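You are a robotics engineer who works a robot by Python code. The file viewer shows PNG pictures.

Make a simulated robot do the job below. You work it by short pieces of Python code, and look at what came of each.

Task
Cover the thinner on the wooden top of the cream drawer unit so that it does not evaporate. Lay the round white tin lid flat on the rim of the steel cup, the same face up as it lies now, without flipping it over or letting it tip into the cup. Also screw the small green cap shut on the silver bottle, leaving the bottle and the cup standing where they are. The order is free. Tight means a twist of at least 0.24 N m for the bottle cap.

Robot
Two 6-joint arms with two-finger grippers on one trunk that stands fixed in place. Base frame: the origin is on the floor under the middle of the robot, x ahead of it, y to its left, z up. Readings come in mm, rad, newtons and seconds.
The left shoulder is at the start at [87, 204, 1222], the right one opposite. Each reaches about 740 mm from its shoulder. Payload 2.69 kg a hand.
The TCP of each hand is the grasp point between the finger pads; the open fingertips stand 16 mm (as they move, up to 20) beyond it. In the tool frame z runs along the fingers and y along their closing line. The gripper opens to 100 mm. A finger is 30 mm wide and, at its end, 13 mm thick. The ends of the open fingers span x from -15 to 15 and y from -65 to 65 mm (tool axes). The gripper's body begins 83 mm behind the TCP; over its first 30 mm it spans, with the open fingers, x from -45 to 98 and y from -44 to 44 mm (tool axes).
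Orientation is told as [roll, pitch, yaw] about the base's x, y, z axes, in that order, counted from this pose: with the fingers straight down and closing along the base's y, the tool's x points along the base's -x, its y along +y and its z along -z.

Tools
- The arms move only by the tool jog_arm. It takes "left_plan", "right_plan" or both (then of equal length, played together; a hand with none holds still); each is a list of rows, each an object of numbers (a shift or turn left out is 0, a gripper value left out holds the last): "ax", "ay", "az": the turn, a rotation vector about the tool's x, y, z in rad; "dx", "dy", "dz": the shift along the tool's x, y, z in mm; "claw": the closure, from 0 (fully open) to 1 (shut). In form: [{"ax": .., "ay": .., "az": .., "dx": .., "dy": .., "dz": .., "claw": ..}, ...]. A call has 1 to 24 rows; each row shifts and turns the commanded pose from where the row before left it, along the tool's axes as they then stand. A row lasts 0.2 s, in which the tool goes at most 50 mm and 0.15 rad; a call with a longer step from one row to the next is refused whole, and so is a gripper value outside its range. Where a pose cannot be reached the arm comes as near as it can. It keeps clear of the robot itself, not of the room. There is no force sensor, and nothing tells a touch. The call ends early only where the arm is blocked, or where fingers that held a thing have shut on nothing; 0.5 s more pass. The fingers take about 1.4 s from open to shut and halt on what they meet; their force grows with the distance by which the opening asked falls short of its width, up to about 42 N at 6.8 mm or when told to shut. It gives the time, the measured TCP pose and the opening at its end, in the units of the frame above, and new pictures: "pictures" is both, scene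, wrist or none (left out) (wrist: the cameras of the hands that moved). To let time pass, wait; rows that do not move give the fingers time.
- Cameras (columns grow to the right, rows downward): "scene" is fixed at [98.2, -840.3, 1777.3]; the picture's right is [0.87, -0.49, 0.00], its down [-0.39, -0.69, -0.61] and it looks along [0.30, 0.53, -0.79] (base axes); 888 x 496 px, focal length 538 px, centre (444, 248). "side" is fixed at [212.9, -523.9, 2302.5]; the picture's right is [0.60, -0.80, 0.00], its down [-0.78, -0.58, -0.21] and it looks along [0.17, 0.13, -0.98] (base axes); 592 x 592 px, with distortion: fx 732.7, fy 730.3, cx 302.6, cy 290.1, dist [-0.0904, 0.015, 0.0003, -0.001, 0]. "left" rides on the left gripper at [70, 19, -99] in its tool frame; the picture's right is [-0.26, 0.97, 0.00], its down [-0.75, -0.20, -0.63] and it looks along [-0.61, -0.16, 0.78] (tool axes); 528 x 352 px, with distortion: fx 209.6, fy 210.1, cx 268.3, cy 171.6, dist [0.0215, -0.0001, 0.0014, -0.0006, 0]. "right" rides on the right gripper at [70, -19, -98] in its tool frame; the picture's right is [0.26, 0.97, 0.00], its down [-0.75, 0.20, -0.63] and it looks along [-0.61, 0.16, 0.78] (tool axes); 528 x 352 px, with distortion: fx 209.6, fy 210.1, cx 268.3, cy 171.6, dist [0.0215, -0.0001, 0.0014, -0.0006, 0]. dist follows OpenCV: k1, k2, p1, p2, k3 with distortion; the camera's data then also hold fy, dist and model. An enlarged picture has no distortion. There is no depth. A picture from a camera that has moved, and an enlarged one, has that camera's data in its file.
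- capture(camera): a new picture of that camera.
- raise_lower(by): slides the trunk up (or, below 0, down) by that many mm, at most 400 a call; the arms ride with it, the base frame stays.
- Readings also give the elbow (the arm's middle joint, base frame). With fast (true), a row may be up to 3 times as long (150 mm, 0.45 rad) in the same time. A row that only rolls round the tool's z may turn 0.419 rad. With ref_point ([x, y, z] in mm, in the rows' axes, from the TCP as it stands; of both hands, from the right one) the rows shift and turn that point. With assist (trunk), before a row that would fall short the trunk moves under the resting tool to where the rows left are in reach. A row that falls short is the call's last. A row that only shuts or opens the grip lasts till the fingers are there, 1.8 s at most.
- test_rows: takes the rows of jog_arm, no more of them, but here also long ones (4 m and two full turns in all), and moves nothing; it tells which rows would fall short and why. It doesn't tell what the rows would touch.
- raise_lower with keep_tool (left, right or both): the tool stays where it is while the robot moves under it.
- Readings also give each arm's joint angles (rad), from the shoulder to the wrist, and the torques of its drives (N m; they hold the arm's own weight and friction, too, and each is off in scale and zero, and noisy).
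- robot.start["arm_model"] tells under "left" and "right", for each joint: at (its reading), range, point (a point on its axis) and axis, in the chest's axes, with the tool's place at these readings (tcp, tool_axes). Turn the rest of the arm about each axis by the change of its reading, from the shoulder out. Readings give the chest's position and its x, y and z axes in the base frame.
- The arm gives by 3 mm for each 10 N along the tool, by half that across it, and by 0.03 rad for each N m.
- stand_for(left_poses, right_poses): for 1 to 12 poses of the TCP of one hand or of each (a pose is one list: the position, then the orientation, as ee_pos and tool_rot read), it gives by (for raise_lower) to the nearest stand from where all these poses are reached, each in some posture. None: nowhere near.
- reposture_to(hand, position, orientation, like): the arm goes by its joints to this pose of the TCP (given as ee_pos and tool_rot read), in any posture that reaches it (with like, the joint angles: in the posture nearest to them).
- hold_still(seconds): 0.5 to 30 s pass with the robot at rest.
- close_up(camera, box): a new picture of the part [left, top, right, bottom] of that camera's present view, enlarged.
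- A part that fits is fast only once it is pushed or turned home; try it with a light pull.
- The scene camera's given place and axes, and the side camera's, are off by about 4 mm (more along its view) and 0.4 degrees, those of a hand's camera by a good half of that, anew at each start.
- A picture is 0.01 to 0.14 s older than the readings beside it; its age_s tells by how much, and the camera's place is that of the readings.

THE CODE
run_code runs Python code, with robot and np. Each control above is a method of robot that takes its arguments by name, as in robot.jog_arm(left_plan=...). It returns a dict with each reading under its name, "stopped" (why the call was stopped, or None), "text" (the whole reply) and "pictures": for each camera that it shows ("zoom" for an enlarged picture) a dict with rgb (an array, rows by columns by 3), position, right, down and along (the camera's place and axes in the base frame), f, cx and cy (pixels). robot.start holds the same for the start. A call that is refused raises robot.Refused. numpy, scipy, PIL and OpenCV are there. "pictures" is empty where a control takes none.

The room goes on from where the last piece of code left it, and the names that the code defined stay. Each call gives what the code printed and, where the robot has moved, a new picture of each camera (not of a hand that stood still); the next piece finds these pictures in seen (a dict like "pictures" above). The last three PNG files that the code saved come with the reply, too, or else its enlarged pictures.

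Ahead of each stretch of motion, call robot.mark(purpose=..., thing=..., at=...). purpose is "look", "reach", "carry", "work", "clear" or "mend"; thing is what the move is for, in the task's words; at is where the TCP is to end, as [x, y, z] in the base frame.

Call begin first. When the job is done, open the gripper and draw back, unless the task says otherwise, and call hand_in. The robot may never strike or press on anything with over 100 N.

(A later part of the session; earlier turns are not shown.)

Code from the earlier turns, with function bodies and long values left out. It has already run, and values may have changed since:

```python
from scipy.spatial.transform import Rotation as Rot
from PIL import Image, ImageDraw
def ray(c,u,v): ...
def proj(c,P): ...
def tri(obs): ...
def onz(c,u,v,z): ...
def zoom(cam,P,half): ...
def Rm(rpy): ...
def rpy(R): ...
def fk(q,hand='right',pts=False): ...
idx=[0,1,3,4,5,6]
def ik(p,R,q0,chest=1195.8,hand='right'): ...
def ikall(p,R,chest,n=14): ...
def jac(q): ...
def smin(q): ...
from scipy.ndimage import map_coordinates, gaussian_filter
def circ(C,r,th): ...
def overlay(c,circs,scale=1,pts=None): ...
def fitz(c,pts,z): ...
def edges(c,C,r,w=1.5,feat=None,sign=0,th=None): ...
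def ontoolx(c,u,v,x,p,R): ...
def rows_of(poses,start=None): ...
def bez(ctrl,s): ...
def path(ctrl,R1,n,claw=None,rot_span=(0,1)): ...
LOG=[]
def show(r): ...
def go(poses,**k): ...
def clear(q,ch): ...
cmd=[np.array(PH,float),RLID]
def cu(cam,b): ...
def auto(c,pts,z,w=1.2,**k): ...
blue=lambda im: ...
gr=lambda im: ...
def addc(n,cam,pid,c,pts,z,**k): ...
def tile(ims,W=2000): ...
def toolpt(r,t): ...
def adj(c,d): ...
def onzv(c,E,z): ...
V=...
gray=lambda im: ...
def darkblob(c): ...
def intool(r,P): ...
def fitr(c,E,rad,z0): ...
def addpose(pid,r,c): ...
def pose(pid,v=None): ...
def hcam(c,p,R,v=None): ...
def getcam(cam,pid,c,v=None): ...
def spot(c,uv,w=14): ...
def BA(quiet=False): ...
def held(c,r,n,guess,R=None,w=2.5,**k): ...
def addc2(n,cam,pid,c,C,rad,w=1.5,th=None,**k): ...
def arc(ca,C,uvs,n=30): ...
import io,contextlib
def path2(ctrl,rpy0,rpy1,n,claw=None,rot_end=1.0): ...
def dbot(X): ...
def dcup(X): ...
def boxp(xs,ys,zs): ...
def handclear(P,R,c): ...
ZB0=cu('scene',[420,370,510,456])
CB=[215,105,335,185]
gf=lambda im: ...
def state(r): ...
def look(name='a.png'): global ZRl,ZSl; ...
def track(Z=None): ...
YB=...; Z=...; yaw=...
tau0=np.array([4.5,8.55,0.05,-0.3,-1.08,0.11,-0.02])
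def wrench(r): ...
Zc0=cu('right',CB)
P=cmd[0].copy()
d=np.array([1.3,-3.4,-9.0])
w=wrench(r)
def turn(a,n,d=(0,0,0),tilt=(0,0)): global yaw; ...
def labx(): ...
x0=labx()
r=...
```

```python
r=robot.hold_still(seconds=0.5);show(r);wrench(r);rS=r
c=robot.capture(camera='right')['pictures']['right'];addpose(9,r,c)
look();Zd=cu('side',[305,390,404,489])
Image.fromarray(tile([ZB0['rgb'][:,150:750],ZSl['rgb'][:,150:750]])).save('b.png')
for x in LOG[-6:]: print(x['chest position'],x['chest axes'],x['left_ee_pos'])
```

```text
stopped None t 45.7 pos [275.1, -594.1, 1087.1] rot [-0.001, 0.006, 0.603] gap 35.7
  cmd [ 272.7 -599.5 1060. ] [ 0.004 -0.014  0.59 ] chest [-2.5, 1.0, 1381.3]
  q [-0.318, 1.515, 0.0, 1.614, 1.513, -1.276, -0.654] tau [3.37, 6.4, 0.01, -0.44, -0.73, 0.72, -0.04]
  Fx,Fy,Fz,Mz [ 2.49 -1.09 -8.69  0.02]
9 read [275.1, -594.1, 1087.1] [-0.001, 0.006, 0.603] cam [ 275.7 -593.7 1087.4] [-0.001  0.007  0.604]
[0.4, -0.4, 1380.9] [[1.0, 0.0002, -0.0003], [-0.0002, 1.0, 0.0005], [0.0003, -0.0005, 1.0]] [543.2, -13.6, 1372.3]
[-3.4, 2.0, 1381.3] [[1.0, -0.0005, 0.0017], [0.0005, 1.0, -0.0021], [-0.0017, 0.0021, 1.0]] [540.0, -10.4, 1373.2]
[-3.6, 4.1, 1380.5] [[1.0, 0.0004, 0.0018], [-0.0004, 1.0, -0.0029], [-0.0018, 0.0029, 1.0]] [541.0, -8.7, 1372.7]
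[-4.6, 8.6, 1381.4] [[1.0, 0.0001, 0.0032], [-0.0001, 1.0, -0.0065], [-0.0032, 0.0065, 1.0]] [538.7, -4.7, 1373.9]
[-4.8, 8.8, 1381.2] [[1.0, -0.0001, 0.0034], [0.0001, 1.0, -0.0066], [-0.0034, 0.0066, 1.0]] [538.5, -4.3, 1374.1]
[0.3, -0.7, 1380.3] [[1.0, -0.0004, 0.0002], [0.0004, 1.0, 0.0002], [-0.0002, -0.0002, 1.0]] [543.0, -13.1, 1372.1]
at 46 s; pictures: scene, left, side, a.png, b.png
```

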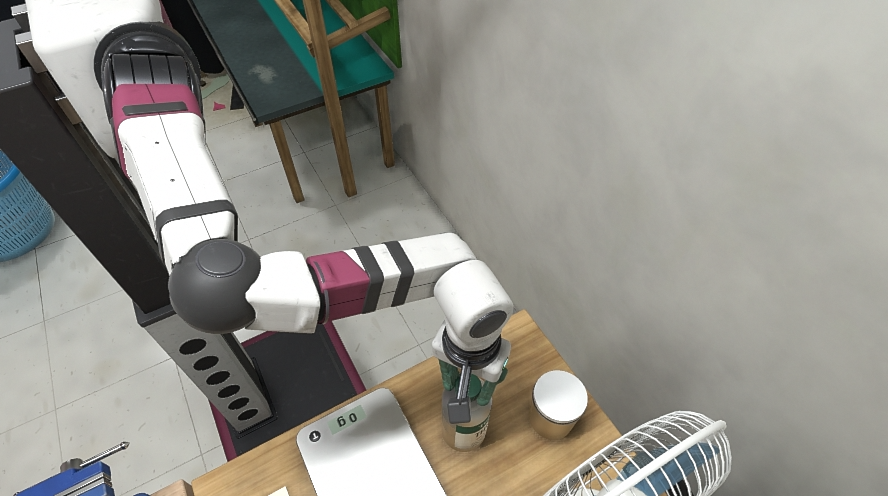

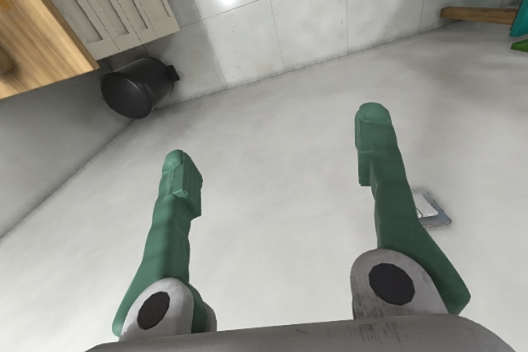

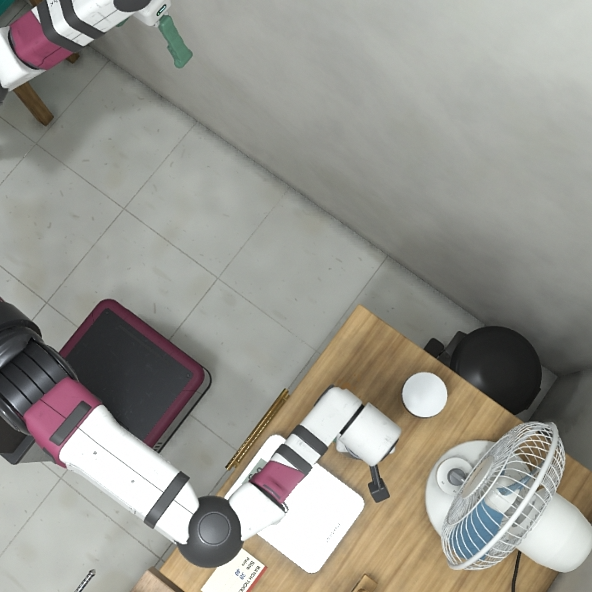

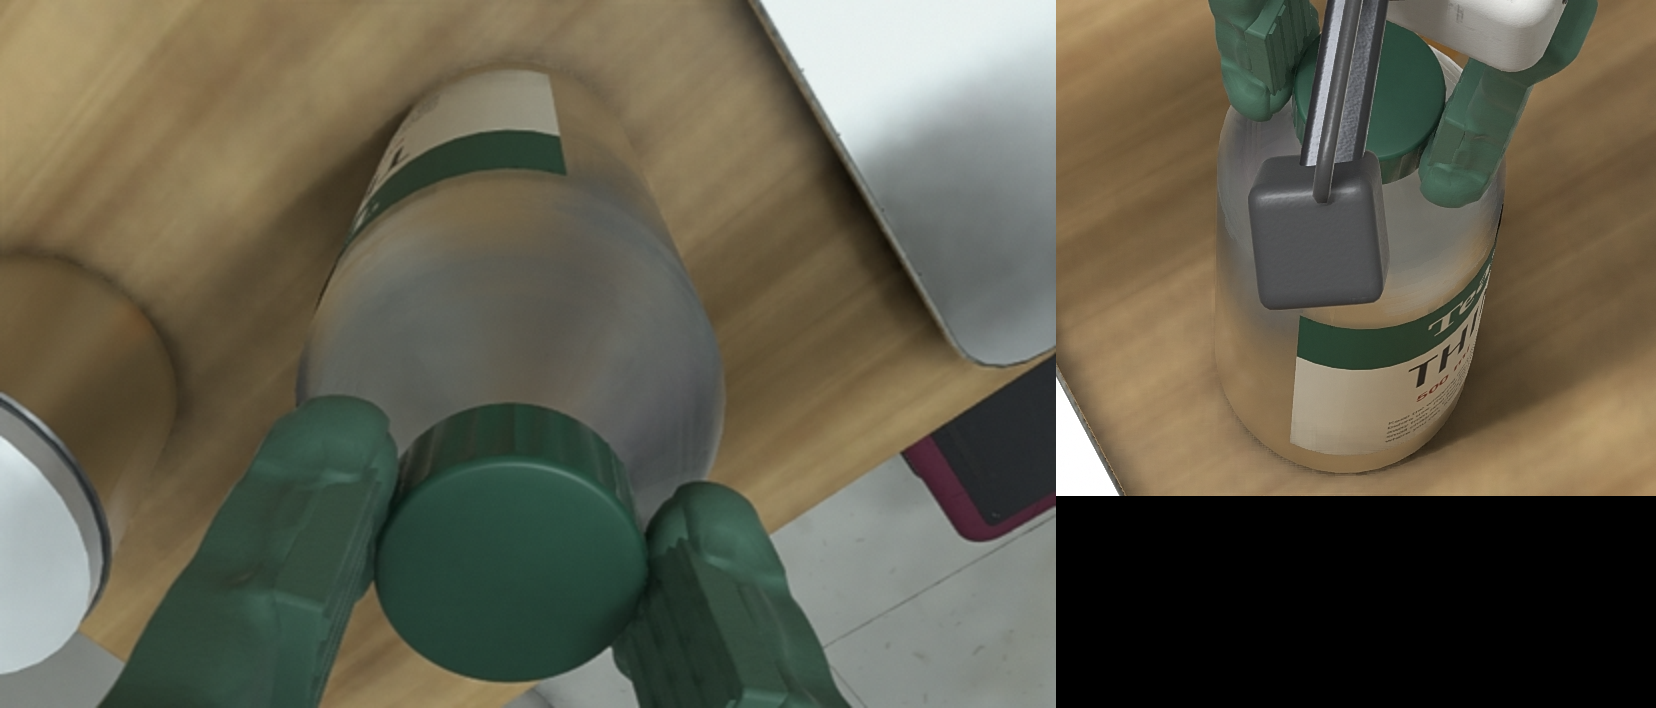

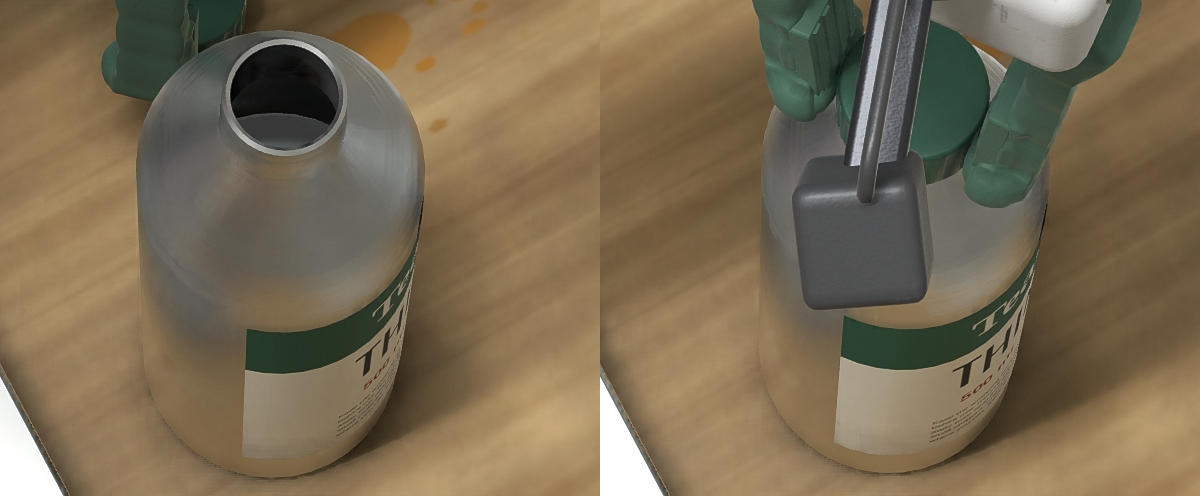

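```python
def unwrap(Z):
    ca=hcam(Z,np.zeros(3),Rm([0,0,0]));C=Rm([0,0,0])@np.array([-0.8,0.3,7.1])
    th=np.radians(np.linspace(195-70,195+70,1121));rows=[]
    for dz in np.linspace(1.5,14,100):
        uv=proj(ca,circ(C-[0,0,dz],18,th));rows.append(np.stack([map_coordinates(Z['rgb'][...,k].astype(float),[uv[:,1],uv[:,0]],order=1) for k in range(3)],-1))
    g=np.array(rows)[...,0];g=g-gaussian_filter(g,(0,60));return np.clip(128+14*gaussian_filter(g,(6,1)),0,255).astype(np.uint8)
Zc1=cu('right',CB)
Image.fromarray(np.vstack([unwrap(z) for z in (Z,Zc0,Zc1)])).save('c.png')
```

```text
at 46 s; pictures: c.png
```

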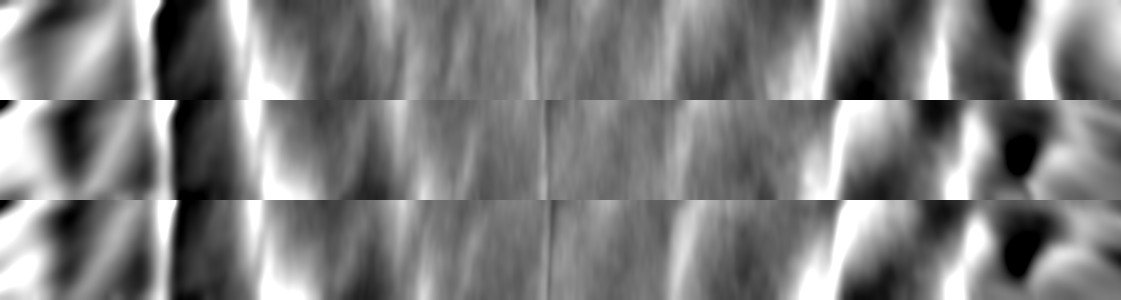

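```python
cmd=[np.array([275.6,-596.8,1082.5]),Rm([-0.001,0.006,0.603])];yaw=0.603;YB=yaw+np.radians(360)
robot.mark(purpose='work',thing='small green cap',at=[273.8,-592.1,1087.0])
r=turn(0.0,4,d=(-2.2,-2.4,-11.0),tilt=(0.008,-0.002));print(r['chest axes'])
```

```text
stopped None t 46.9 pos [274.4, -591.7, 1086.9] rot [-0.012, 0.002, 0.608] gap 35.7
  cmd [ 273.4 -599.2 1071.5] [ 0.004 -0.     0.603] chest [-4.6, 9.2, 1381.1]
  q [-0.302, 1.489, 0.0, 1.595, 1.489, -1.285, -0.672] tau [-1.77, 0.87, -0.01, -0.1, 1.24, 0.63, -0.12]
  read-cmd [ 1.   7.5 15.4] cam-cmd [ 1.5  6.6 15.6] fk-cmd [ 0.8  6.3 16.4] yaw err 0.005
  Fx,Fy,Fz,Mz [  0.98   2.36 -25.63   0.08]
  turned deg 360 label edge 385
[[1.0, 0.0001, 0.0036], [-0.0001, 1.0, -0.0076], [-0.0036, 0.0076, 1.0]]
at 47 s; pictures: scene, left, side, a.png
```

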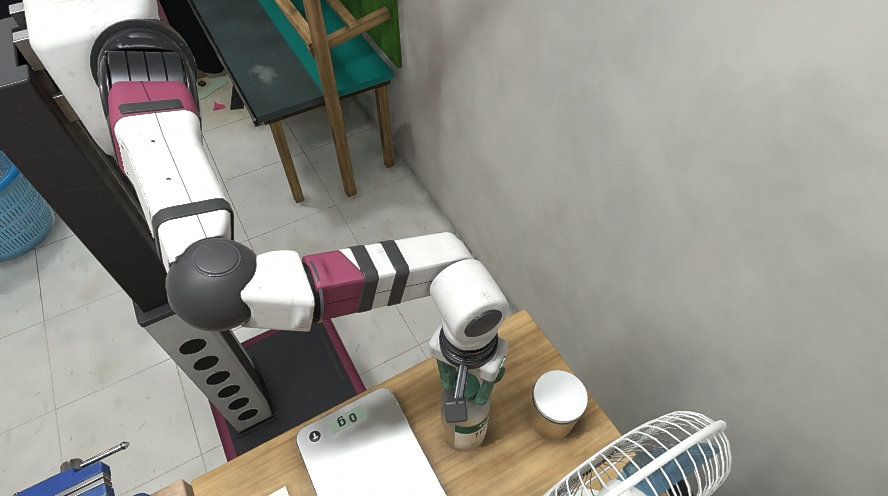

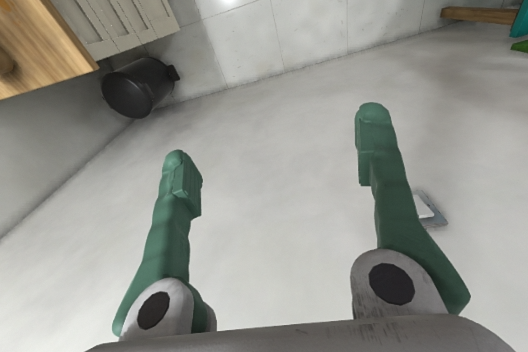

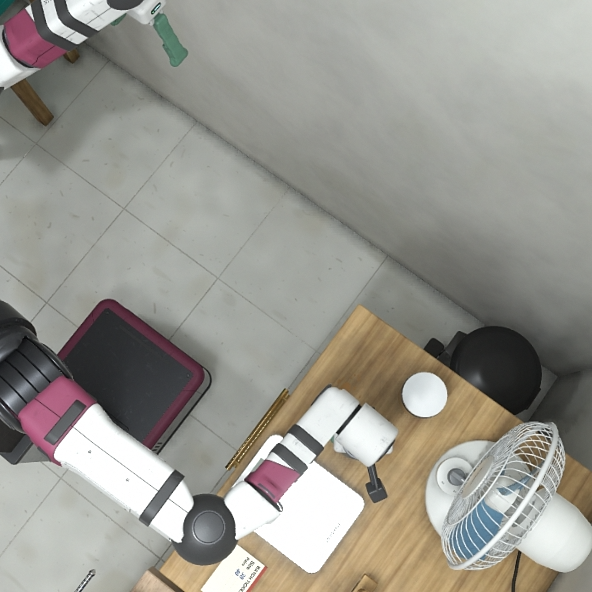

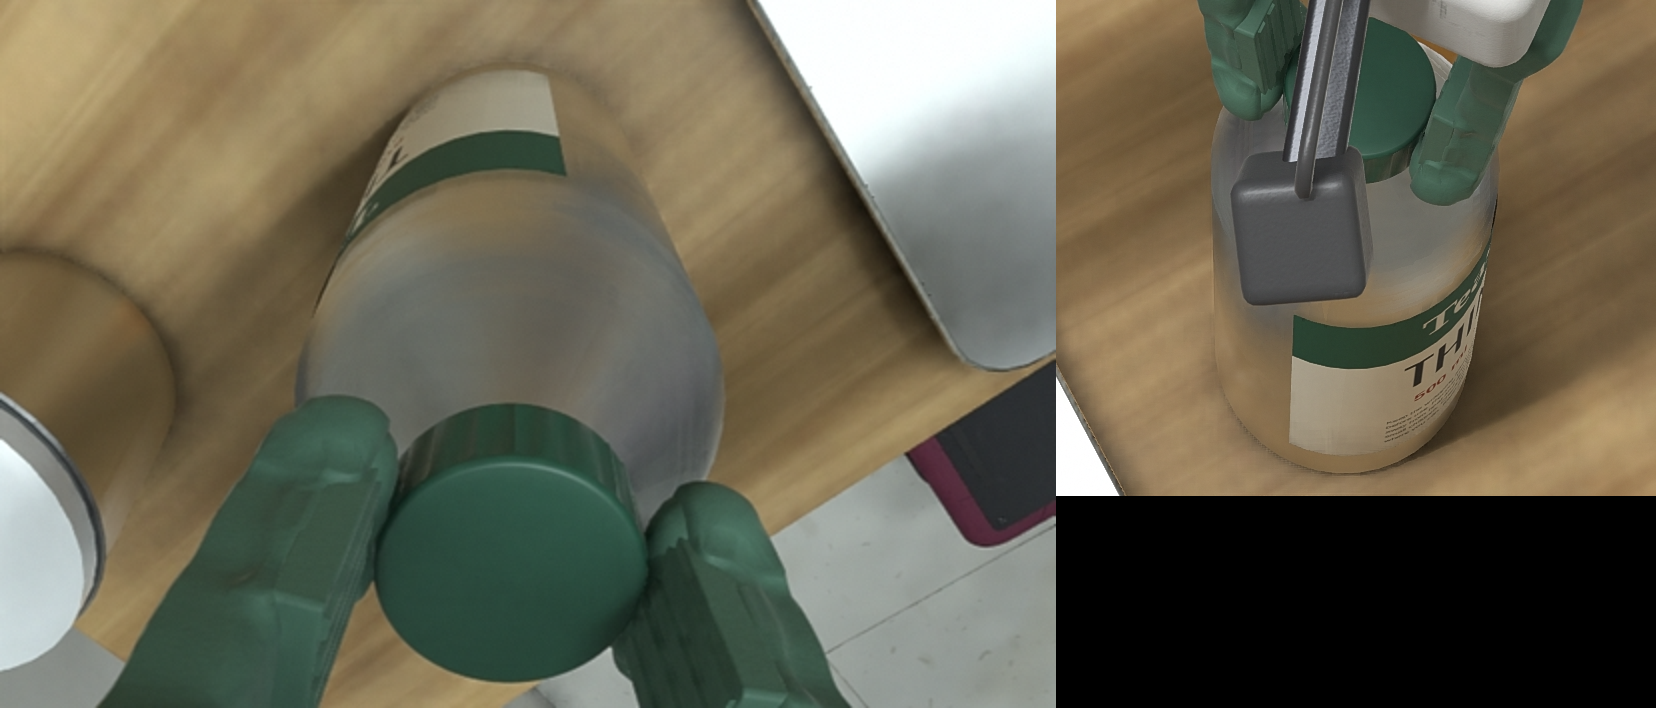

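```python
x0=labx()
for i in range(5):
    r=turn(0.12,1,d=(-0.4,-1.2,-0.8) if i==0 else (0,0,0))
    if r['right_joint torques'][6]>0.33 or abs(labx()-x0)>4 or r['stopped']: break
```

```text
stopped None t 47.7 pos [276.0, -592.9, 1087.3] rot [-0.009, 0.001, 0.5] gap 35.7
  cmd [ 273.  -600.4 1070.7] [0.004 0.    0.483] chest [-4.2, 8.8, 1380.9]
  q [-0.297, 1.487, 0.0, 1.587, 1.494, -1.288, -0.572] tau [-3.08, 0.22, 0.02, -0.53, 1.2, 0.26, 0.16]
  read-cmd [ 3.   7.5 16.6] cam-cmd [ 2.   6.8 16.3] fk-cmd [ 2.1  6.8 16.9] yaw err 0.017
  Fx,Fy,Fz,Mz [ -0.82   1.72 -27.07  -0.19]
  turned deg 367 label edge 384
stopped None t 48.2 pos [276.2, -593.0, 1087.2] rot [-0.015, -0.003, 0.382] gap 35.7
  cmd [ 273.  -600.4 1070.7] [0.004 0.001 0.363] chest [-3.1, 9.4, 1380.4]
  q [-0.304, 1.491, 0.0, 1.593, 1.494, -1.278, -0.449] tau [-3.34, 0.33, 0.05, -0.37, 1.37, 0.31, 0.3]
  read-cmd [ 3.2  7.4 16.5] cam-cmd [ 1.3  8.2 16.2] fk-cmd [ 3.1  7.7 16. ] yaw err 0.019
  Fx,Fy,Fz,Mz [ -0.66   2.25 -27.05  -0.33]
  turned deg 374 label edge 382
stopped None t 48.7 pos [275.8, -594.3, 1086.6] rot [-0.015, -0.003, 0.263] gap 35.7
  cmd [ 273.  -600.4 1070.7] [0.004 0.001 0.243] chest [-3.8, 7.9, 1380.7]
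  q [-0.307, 1.494, 0.0, 1.595, 1.494, -1.274, -0.328] tau [-3.08, 0.8, 0.15, -0.3, 1.5, -0.11, 0.3]
  read-cmd [ 2.8  6.1 15.9] cam-cmd [ 3.7  5.9 15.3] fk-cmd [ 2.1  6.  16.1] yaw err 0.02
  Fx,Fy,Fz,Mz [ -2.43   3.7  -23.92  -0.33]
  turned deg 381 label edge 377
at 49 s; pictures: scene, right, side, a.png
```

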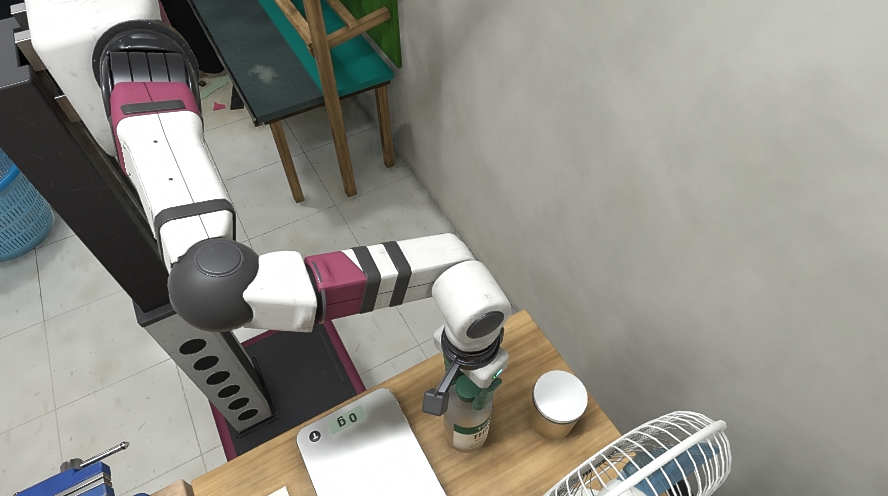

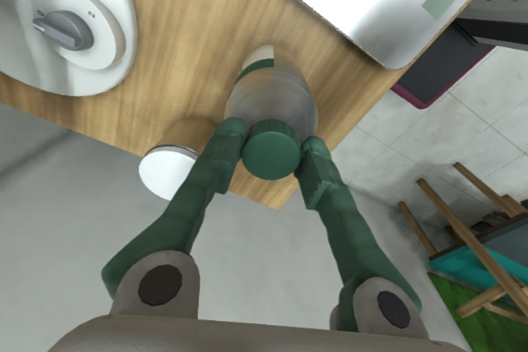

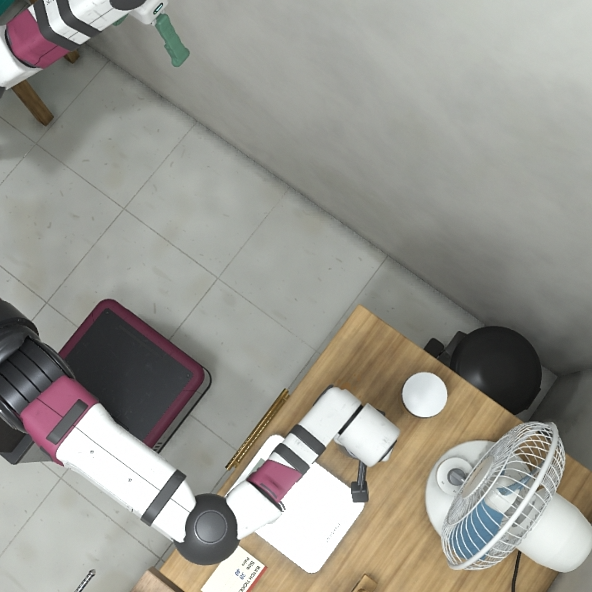

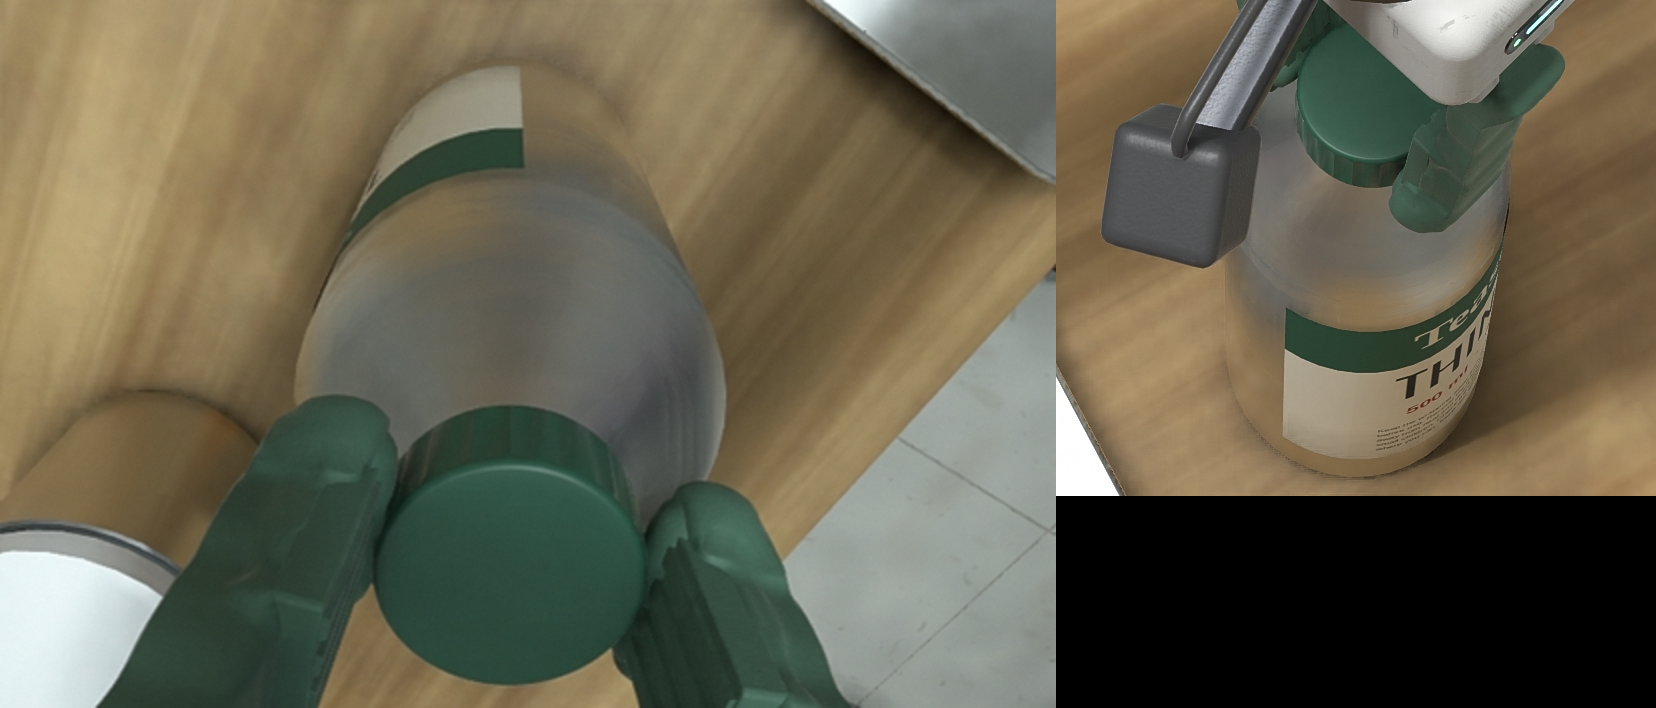

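```python
r=robot.hold_still(seconds=0.5);show(r);wrench(r)
def labang(Zs,uv,C,rad=37.0):
    o,d=ray(getcam('scene',None,Zs),*uv);a=d[:2]@d[:2];e=o[:2]-C;b=e@d[:2];t=(-b-np.sqrt(b*b-a*(e@e-rad**2)))/a
    P=o+t*d;return np.degrees(np.arctan2(P[1]-C[1],P[0]-C[0])).round(1),P[2].round(1)
cs=getcam('scene',None,ZSl);Cn=fitz(cs,[(392,95),(410,45),(415,143),(465,164),(498,156)],1080)[0];print(Cn)
print(labang(ZB0,(397,329),V['bot'][:2]),labang(ZSl,(380,307),np.array([275.3,-594.3])))
Image.fromarray(np.vstack([unwrap(z) for z in (Zc1,cu('right',CB))])).save('c.png')
```

```text
stopped None t 49.2 pos [275.9, -594.4, 1086.6] rot [-0.015, 0.0, 0.26] gap 35.7
  cmd [ 273.  -600.4 1070.7] [0.004 0.001 0.243] chest [-4.3, 8.2, 1381.8]
  q [-0.295, 1.485, 0.0, 1.59, 1.485, -1.288, -0.328] tau [-2.3, 0.2, 0.29, -0.09, 1.34, 0.03, 0.22]
  Fx,Fy,Fz,Mz [ -1.37   3.33 -24.69  -0.25]
[ 275.97  -594.406 1080.   ]
(np.float64(-132.9), np.float64(1020.7)) (np.float64(-150.9), np.float64(1025.1))
at 49 s; pictures: scene, side, c.png
```

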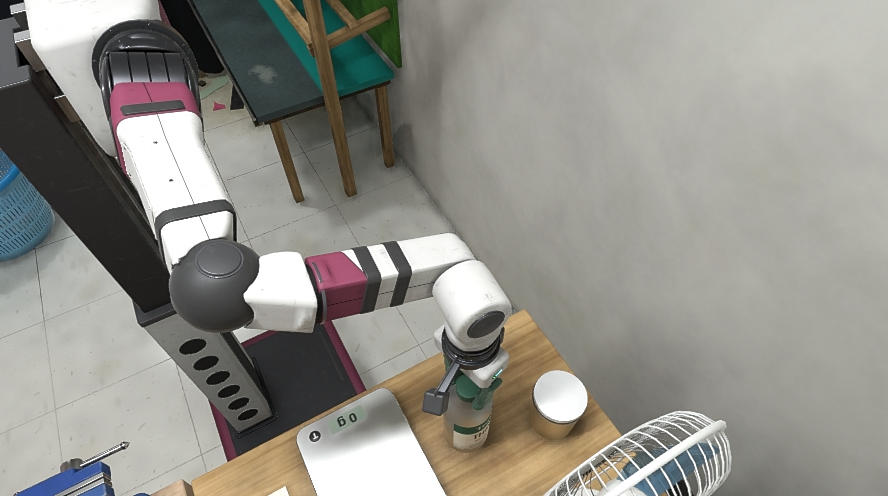

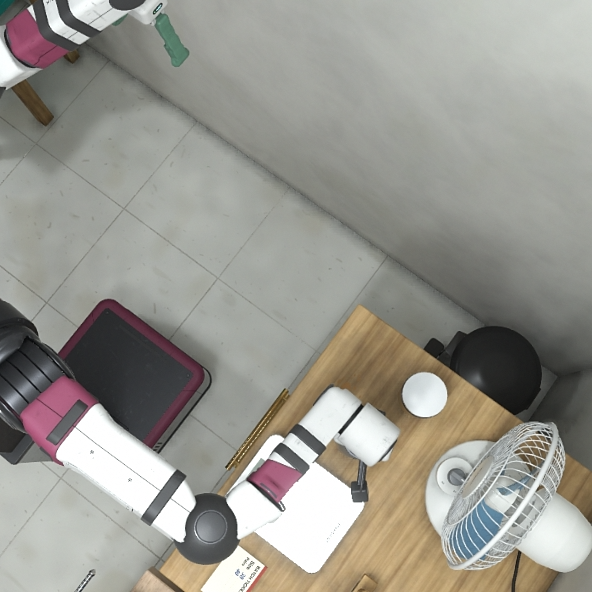

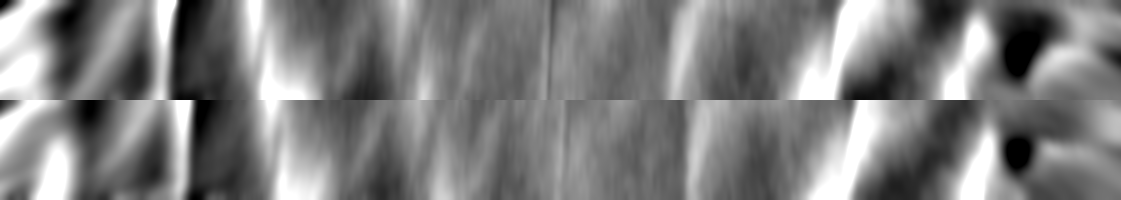

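```python
P,R=cmd[0].copy(),cmd[1].copy();d=np.array([0.6,-2.0,-3.4])
pp=[(P+d*k,Rot.from_rotvec([0.010*k,0.003*k,0]).as_matrix()@R@Rot.from_rotvec([0,0,a]).as_matrix()) for k,a in ((.35,0),(.7,0.01),(.9,0.04),(1,0.08),(1,0.125))]
r=go(pp,pictures='wrist');state(r);wrench(r);look();print(labx())
Image.fromarray(np.vstack([unwrap(z) for z in (Zc1,cu('right',CB))])).save('c.png')
```

```text
stopped None t 50.4 pos [275.5, -595.8, 1084.6] rot [-0.005, -0.002, 0.141] gap 35.1
  cmd [ 273.6 -602.4 1067.3] [0.014 0.004 0.118] chest [-4.8, 10.5, 1380.8]
  q [-0.267, 1.463, 0.0, 1.56, 1.48, -1.316, -0.234] tau [-3.2, -0.76, 0.08, -1.04, 1.12, -0.13, 0.34]
  read-cmd [ 1.9  6.6 17.3] cam-cmd [ 2.   7.2 18.2] fk-cmd [ 2.2  7.8 18.8] yaw err 0.023
  Fx,Fy,Fz,Mz [ -2.24   1.61 -27.41  -0.37]
376
at 50 s; pictures: scene, right, side, a.png, c.png
```

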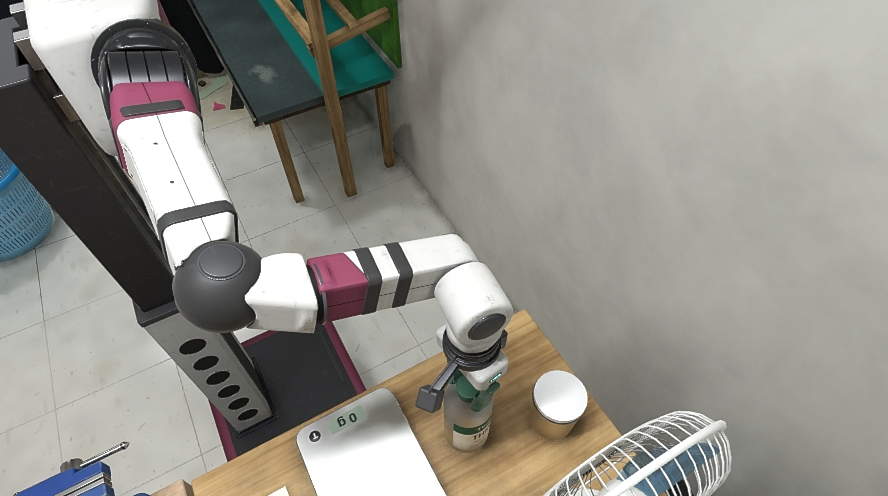

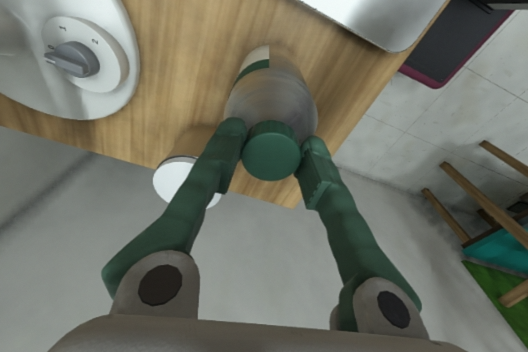

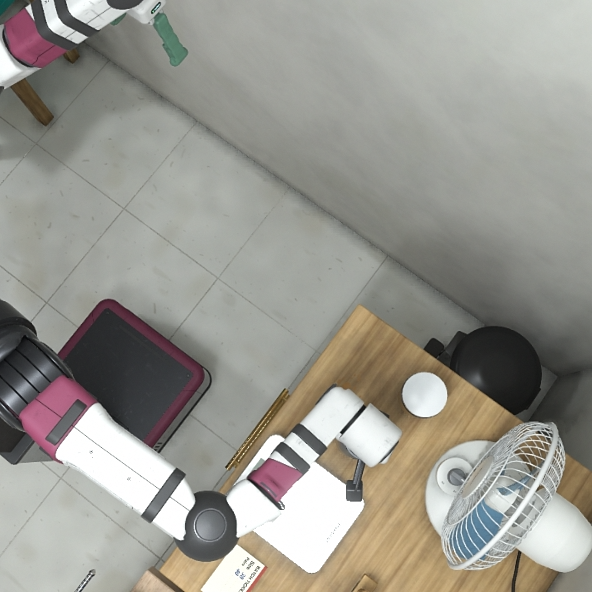

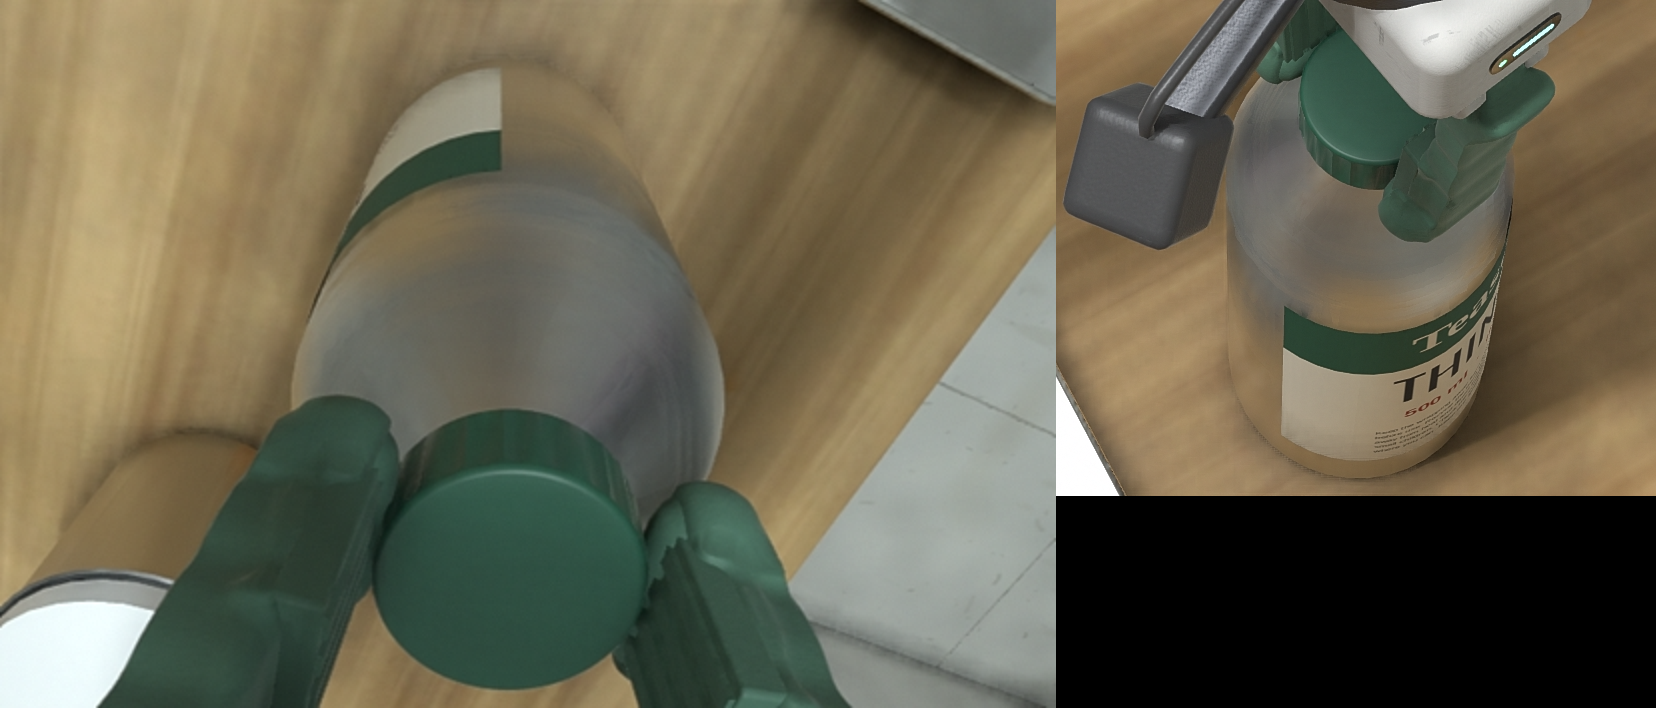

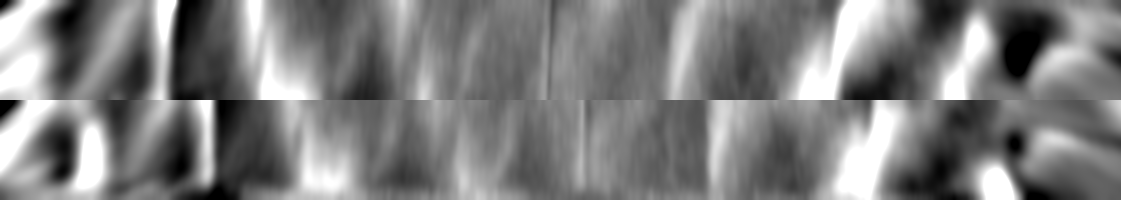

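```python
P,R=cmd[0].copy(),cmd[1].copy();d=np.array([0.3,7.2,19.3])
pp=[(P+d*k,Rot.from_rotvec([-0.008*k,-0.002*k,0]).as_matrix()@R@Rot.from_rotvec([0,0,-0.015*k]).as_matrix()) for k in (.2,.5,.8,1)]
pp.append((pp[-1][0],pp[-1][1],0.45))
END=np.array([385,-520,1165.])
save=list(cmd);cmd[:]=pp[-1][:2]
p2=path([cmd[0]+[4,0,25],[330,-585,1130],END],Rm([0,0,0]),8,claw=0.0);cmd[:]=save
q=np.array(r['right_joint angles'])
for P_,R_,c in p2:
    q,e=ik(P_,R_,q,1381);print(P_.round(),round(e,1),round(smin(q),3))
t=robot.test_rows(right_plan=rows_of(pp+p2))['text'];print(t)
robot.mark(purpose='clear',thing='small green cap',at=[float(x) for x in END])
r=go(pp,pictures='wrist');state(r);look('b.png')
if 'short' not in t and r['right_finger_gap']>48 and not r['stopped']:
    r=go(p2,pictures='wrist')
    F1=cu('scene',[420,370,510,456]);F2=cu('scene',[515,355,605,440]);F3=cu('side',[310,345,460,495])
    Image.fromarray(tile([F1['rgb'][:,150:750],F2['rgb'][:,150:750],F3['rgb']])).save('a.png')
```

```text
[ 278. -594. 1097.] 0.0 0.036
[ 292. -590. 1110.] 0.0 0.036
[ 310. -582. 1122.] 0.0 0.039
[ 331. -570. 1133.] 0.0 0.042
[ 350. -555. 1144.] 0.0 0.046
[ 366. -541. 1153.] 0.0 0.049
[ 378. -528. 1161.] 0.0 0.051
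[ 385. -520. 1165.] 0.0 0.052
every row is in reach
stopped None t 52.1 pos [275.0, -595.1, 1086.3] rot [0.009, 0.0, 0.131] gap 54.9
  cmd [ 273.9 -595.2 1086.6] [0.006 0.003 0.133] chest [0.2, -0.7, 1380.2]
  q [-0.342, 1.534, 0.0, 1.623, 1.545, -1.248, -0.183] tau [5.09, 8.36, -0.05, -0.4, -1.0, -0.05, -0.02]
  read-cmd [ 1.1  0.1 -0.3] cam-cmd [ 1.   0.1 -0.1] fk-cmd [ 1.5  1.1 -1.2] yaw err -0.002
stopped None t 53.9 pos [385.5, -520.0, 1166.5] rot [0.003, -0.004, 0.002] gap 99.7
  cmd [ 385. -520. 1165.] [-0.  0. -0.] chest [-0.1, 0.7, 1380.9]
  q [0.265, 1.278, 0.0, 1.693, 1.319, -1.854, 0.201] tau [8.85, 8.12, 0.05, 1.03, -1.16, -0.03, -0.04]
at 54 s; pictures: scene, right, left, side, b.png, a.png
```

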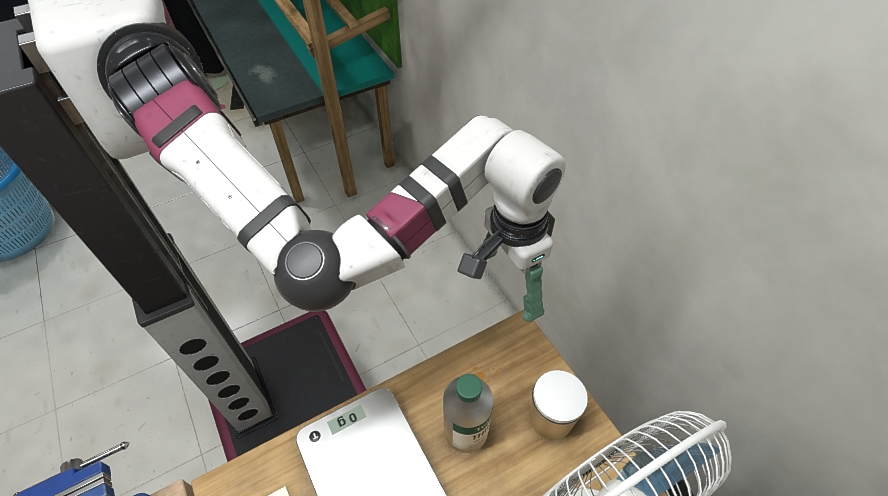

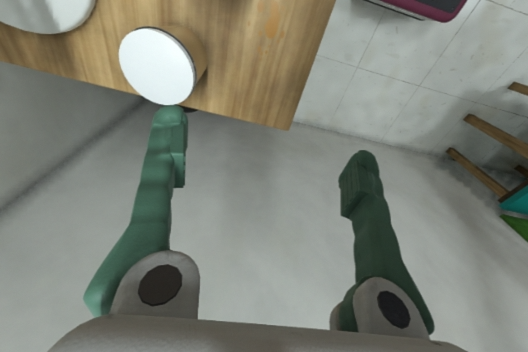

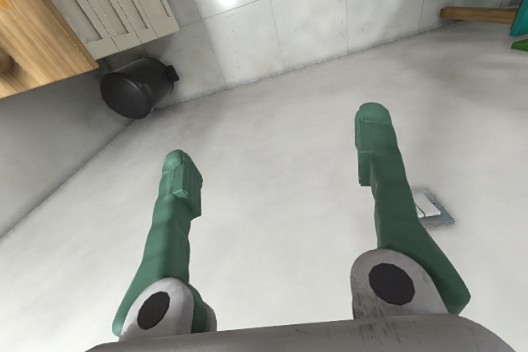

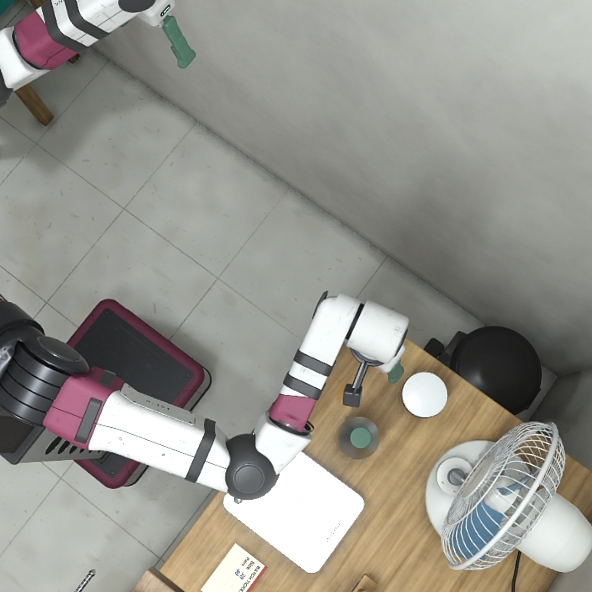

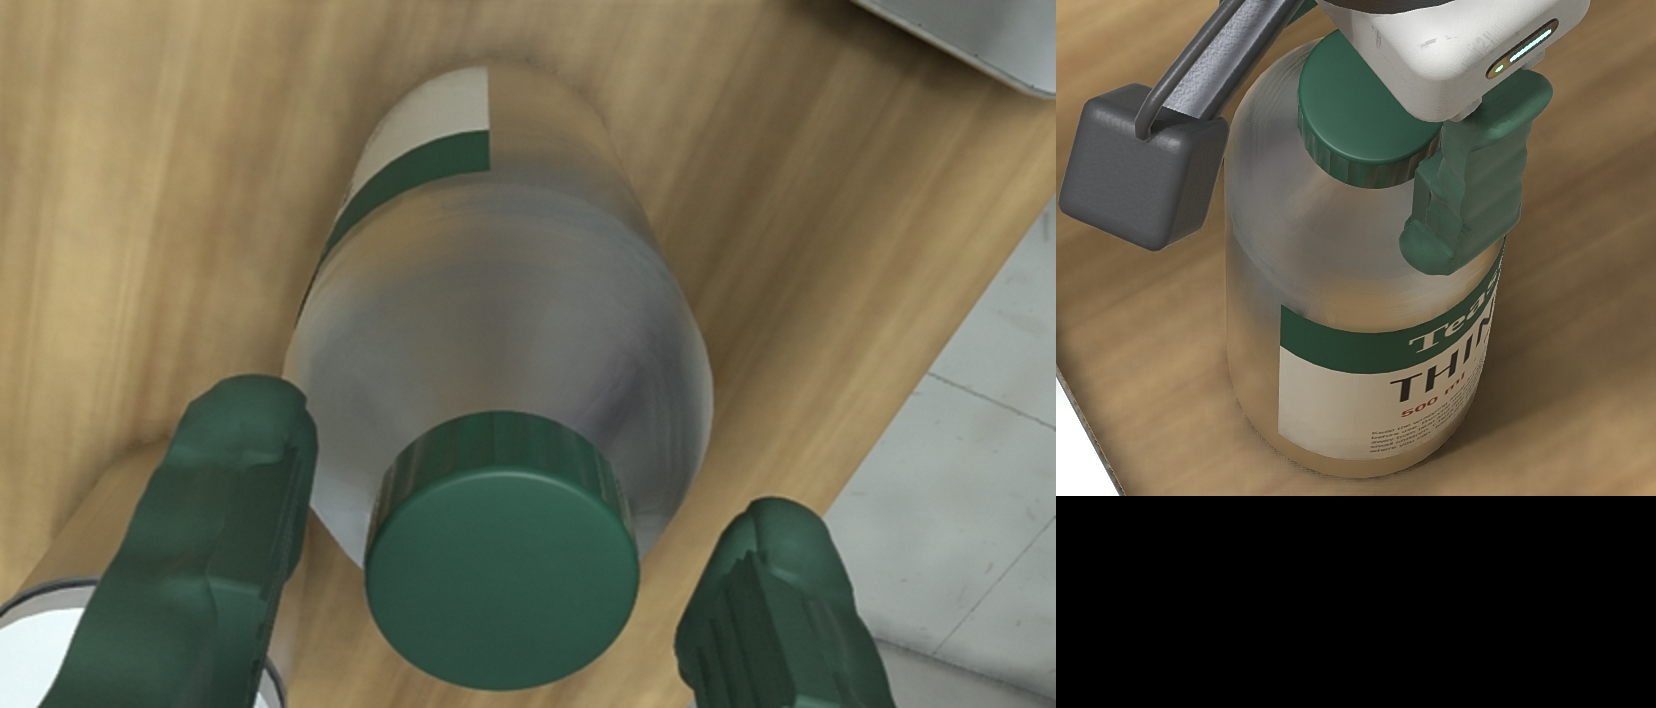

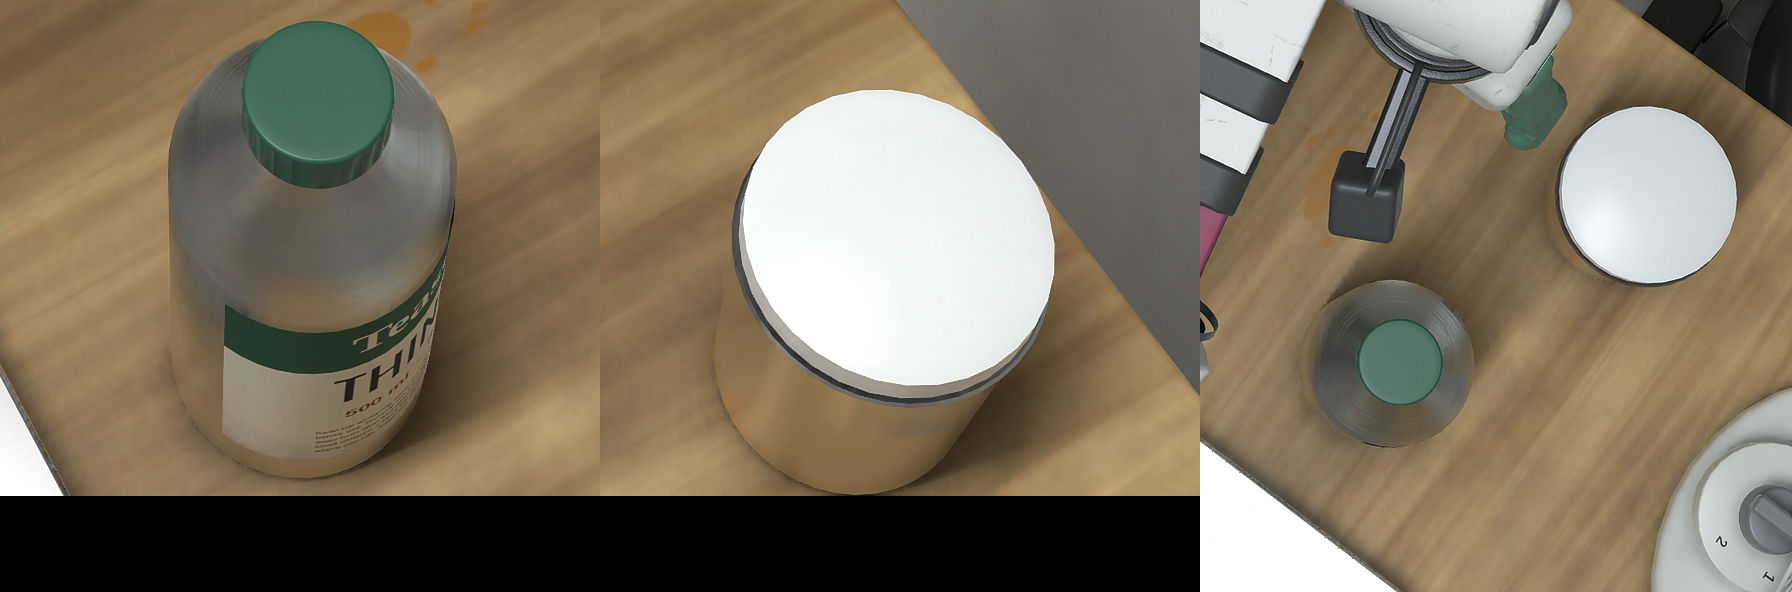

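```python
c1=getcam('scene',None,F1);c2=getcam('scene',None,F2);c3=getcam('side',None,F3)
for c in (c2,c3):
    C=np.r_[V['cup'][:2],V['cup'][2]+11];E=edges(c,C,39.85,1.5,feat=blue,sign=-1);f=fitz(c,E,C[2]);print('lid off',f[0]-C,f[1:])
C=np.array([275.8,-594.6,1080.]);f=fitz(c1,edges(c1,C,18,1.5,feat=gf,sign=-1),1080);print('bottle moved',f[0][:2]-V['bot'][:2])
print(labang(ZB0,(397,329),V['bot'][:2],36),labang(F1,(375,305),f[0][:2],36))
```

```text
lid off [0.202 0.091 0.   ] (np.float64(39.89695262258197), np.float64(0.061799256180677276))
lid off [-0.169  0.461  0.   ] (np.float64(40.14466329172966), np.float64(0.22296219058114986))
bottle moved [ 6.677 -3.834]
(np.float64(-133.1), np.float64(1017.9)) (np.float64(-156.3), np.float64(1017.5))
at 54 s; pictures: none, as the robot has not moved
```

Request:
hand_in()

```text
Handed in.
```

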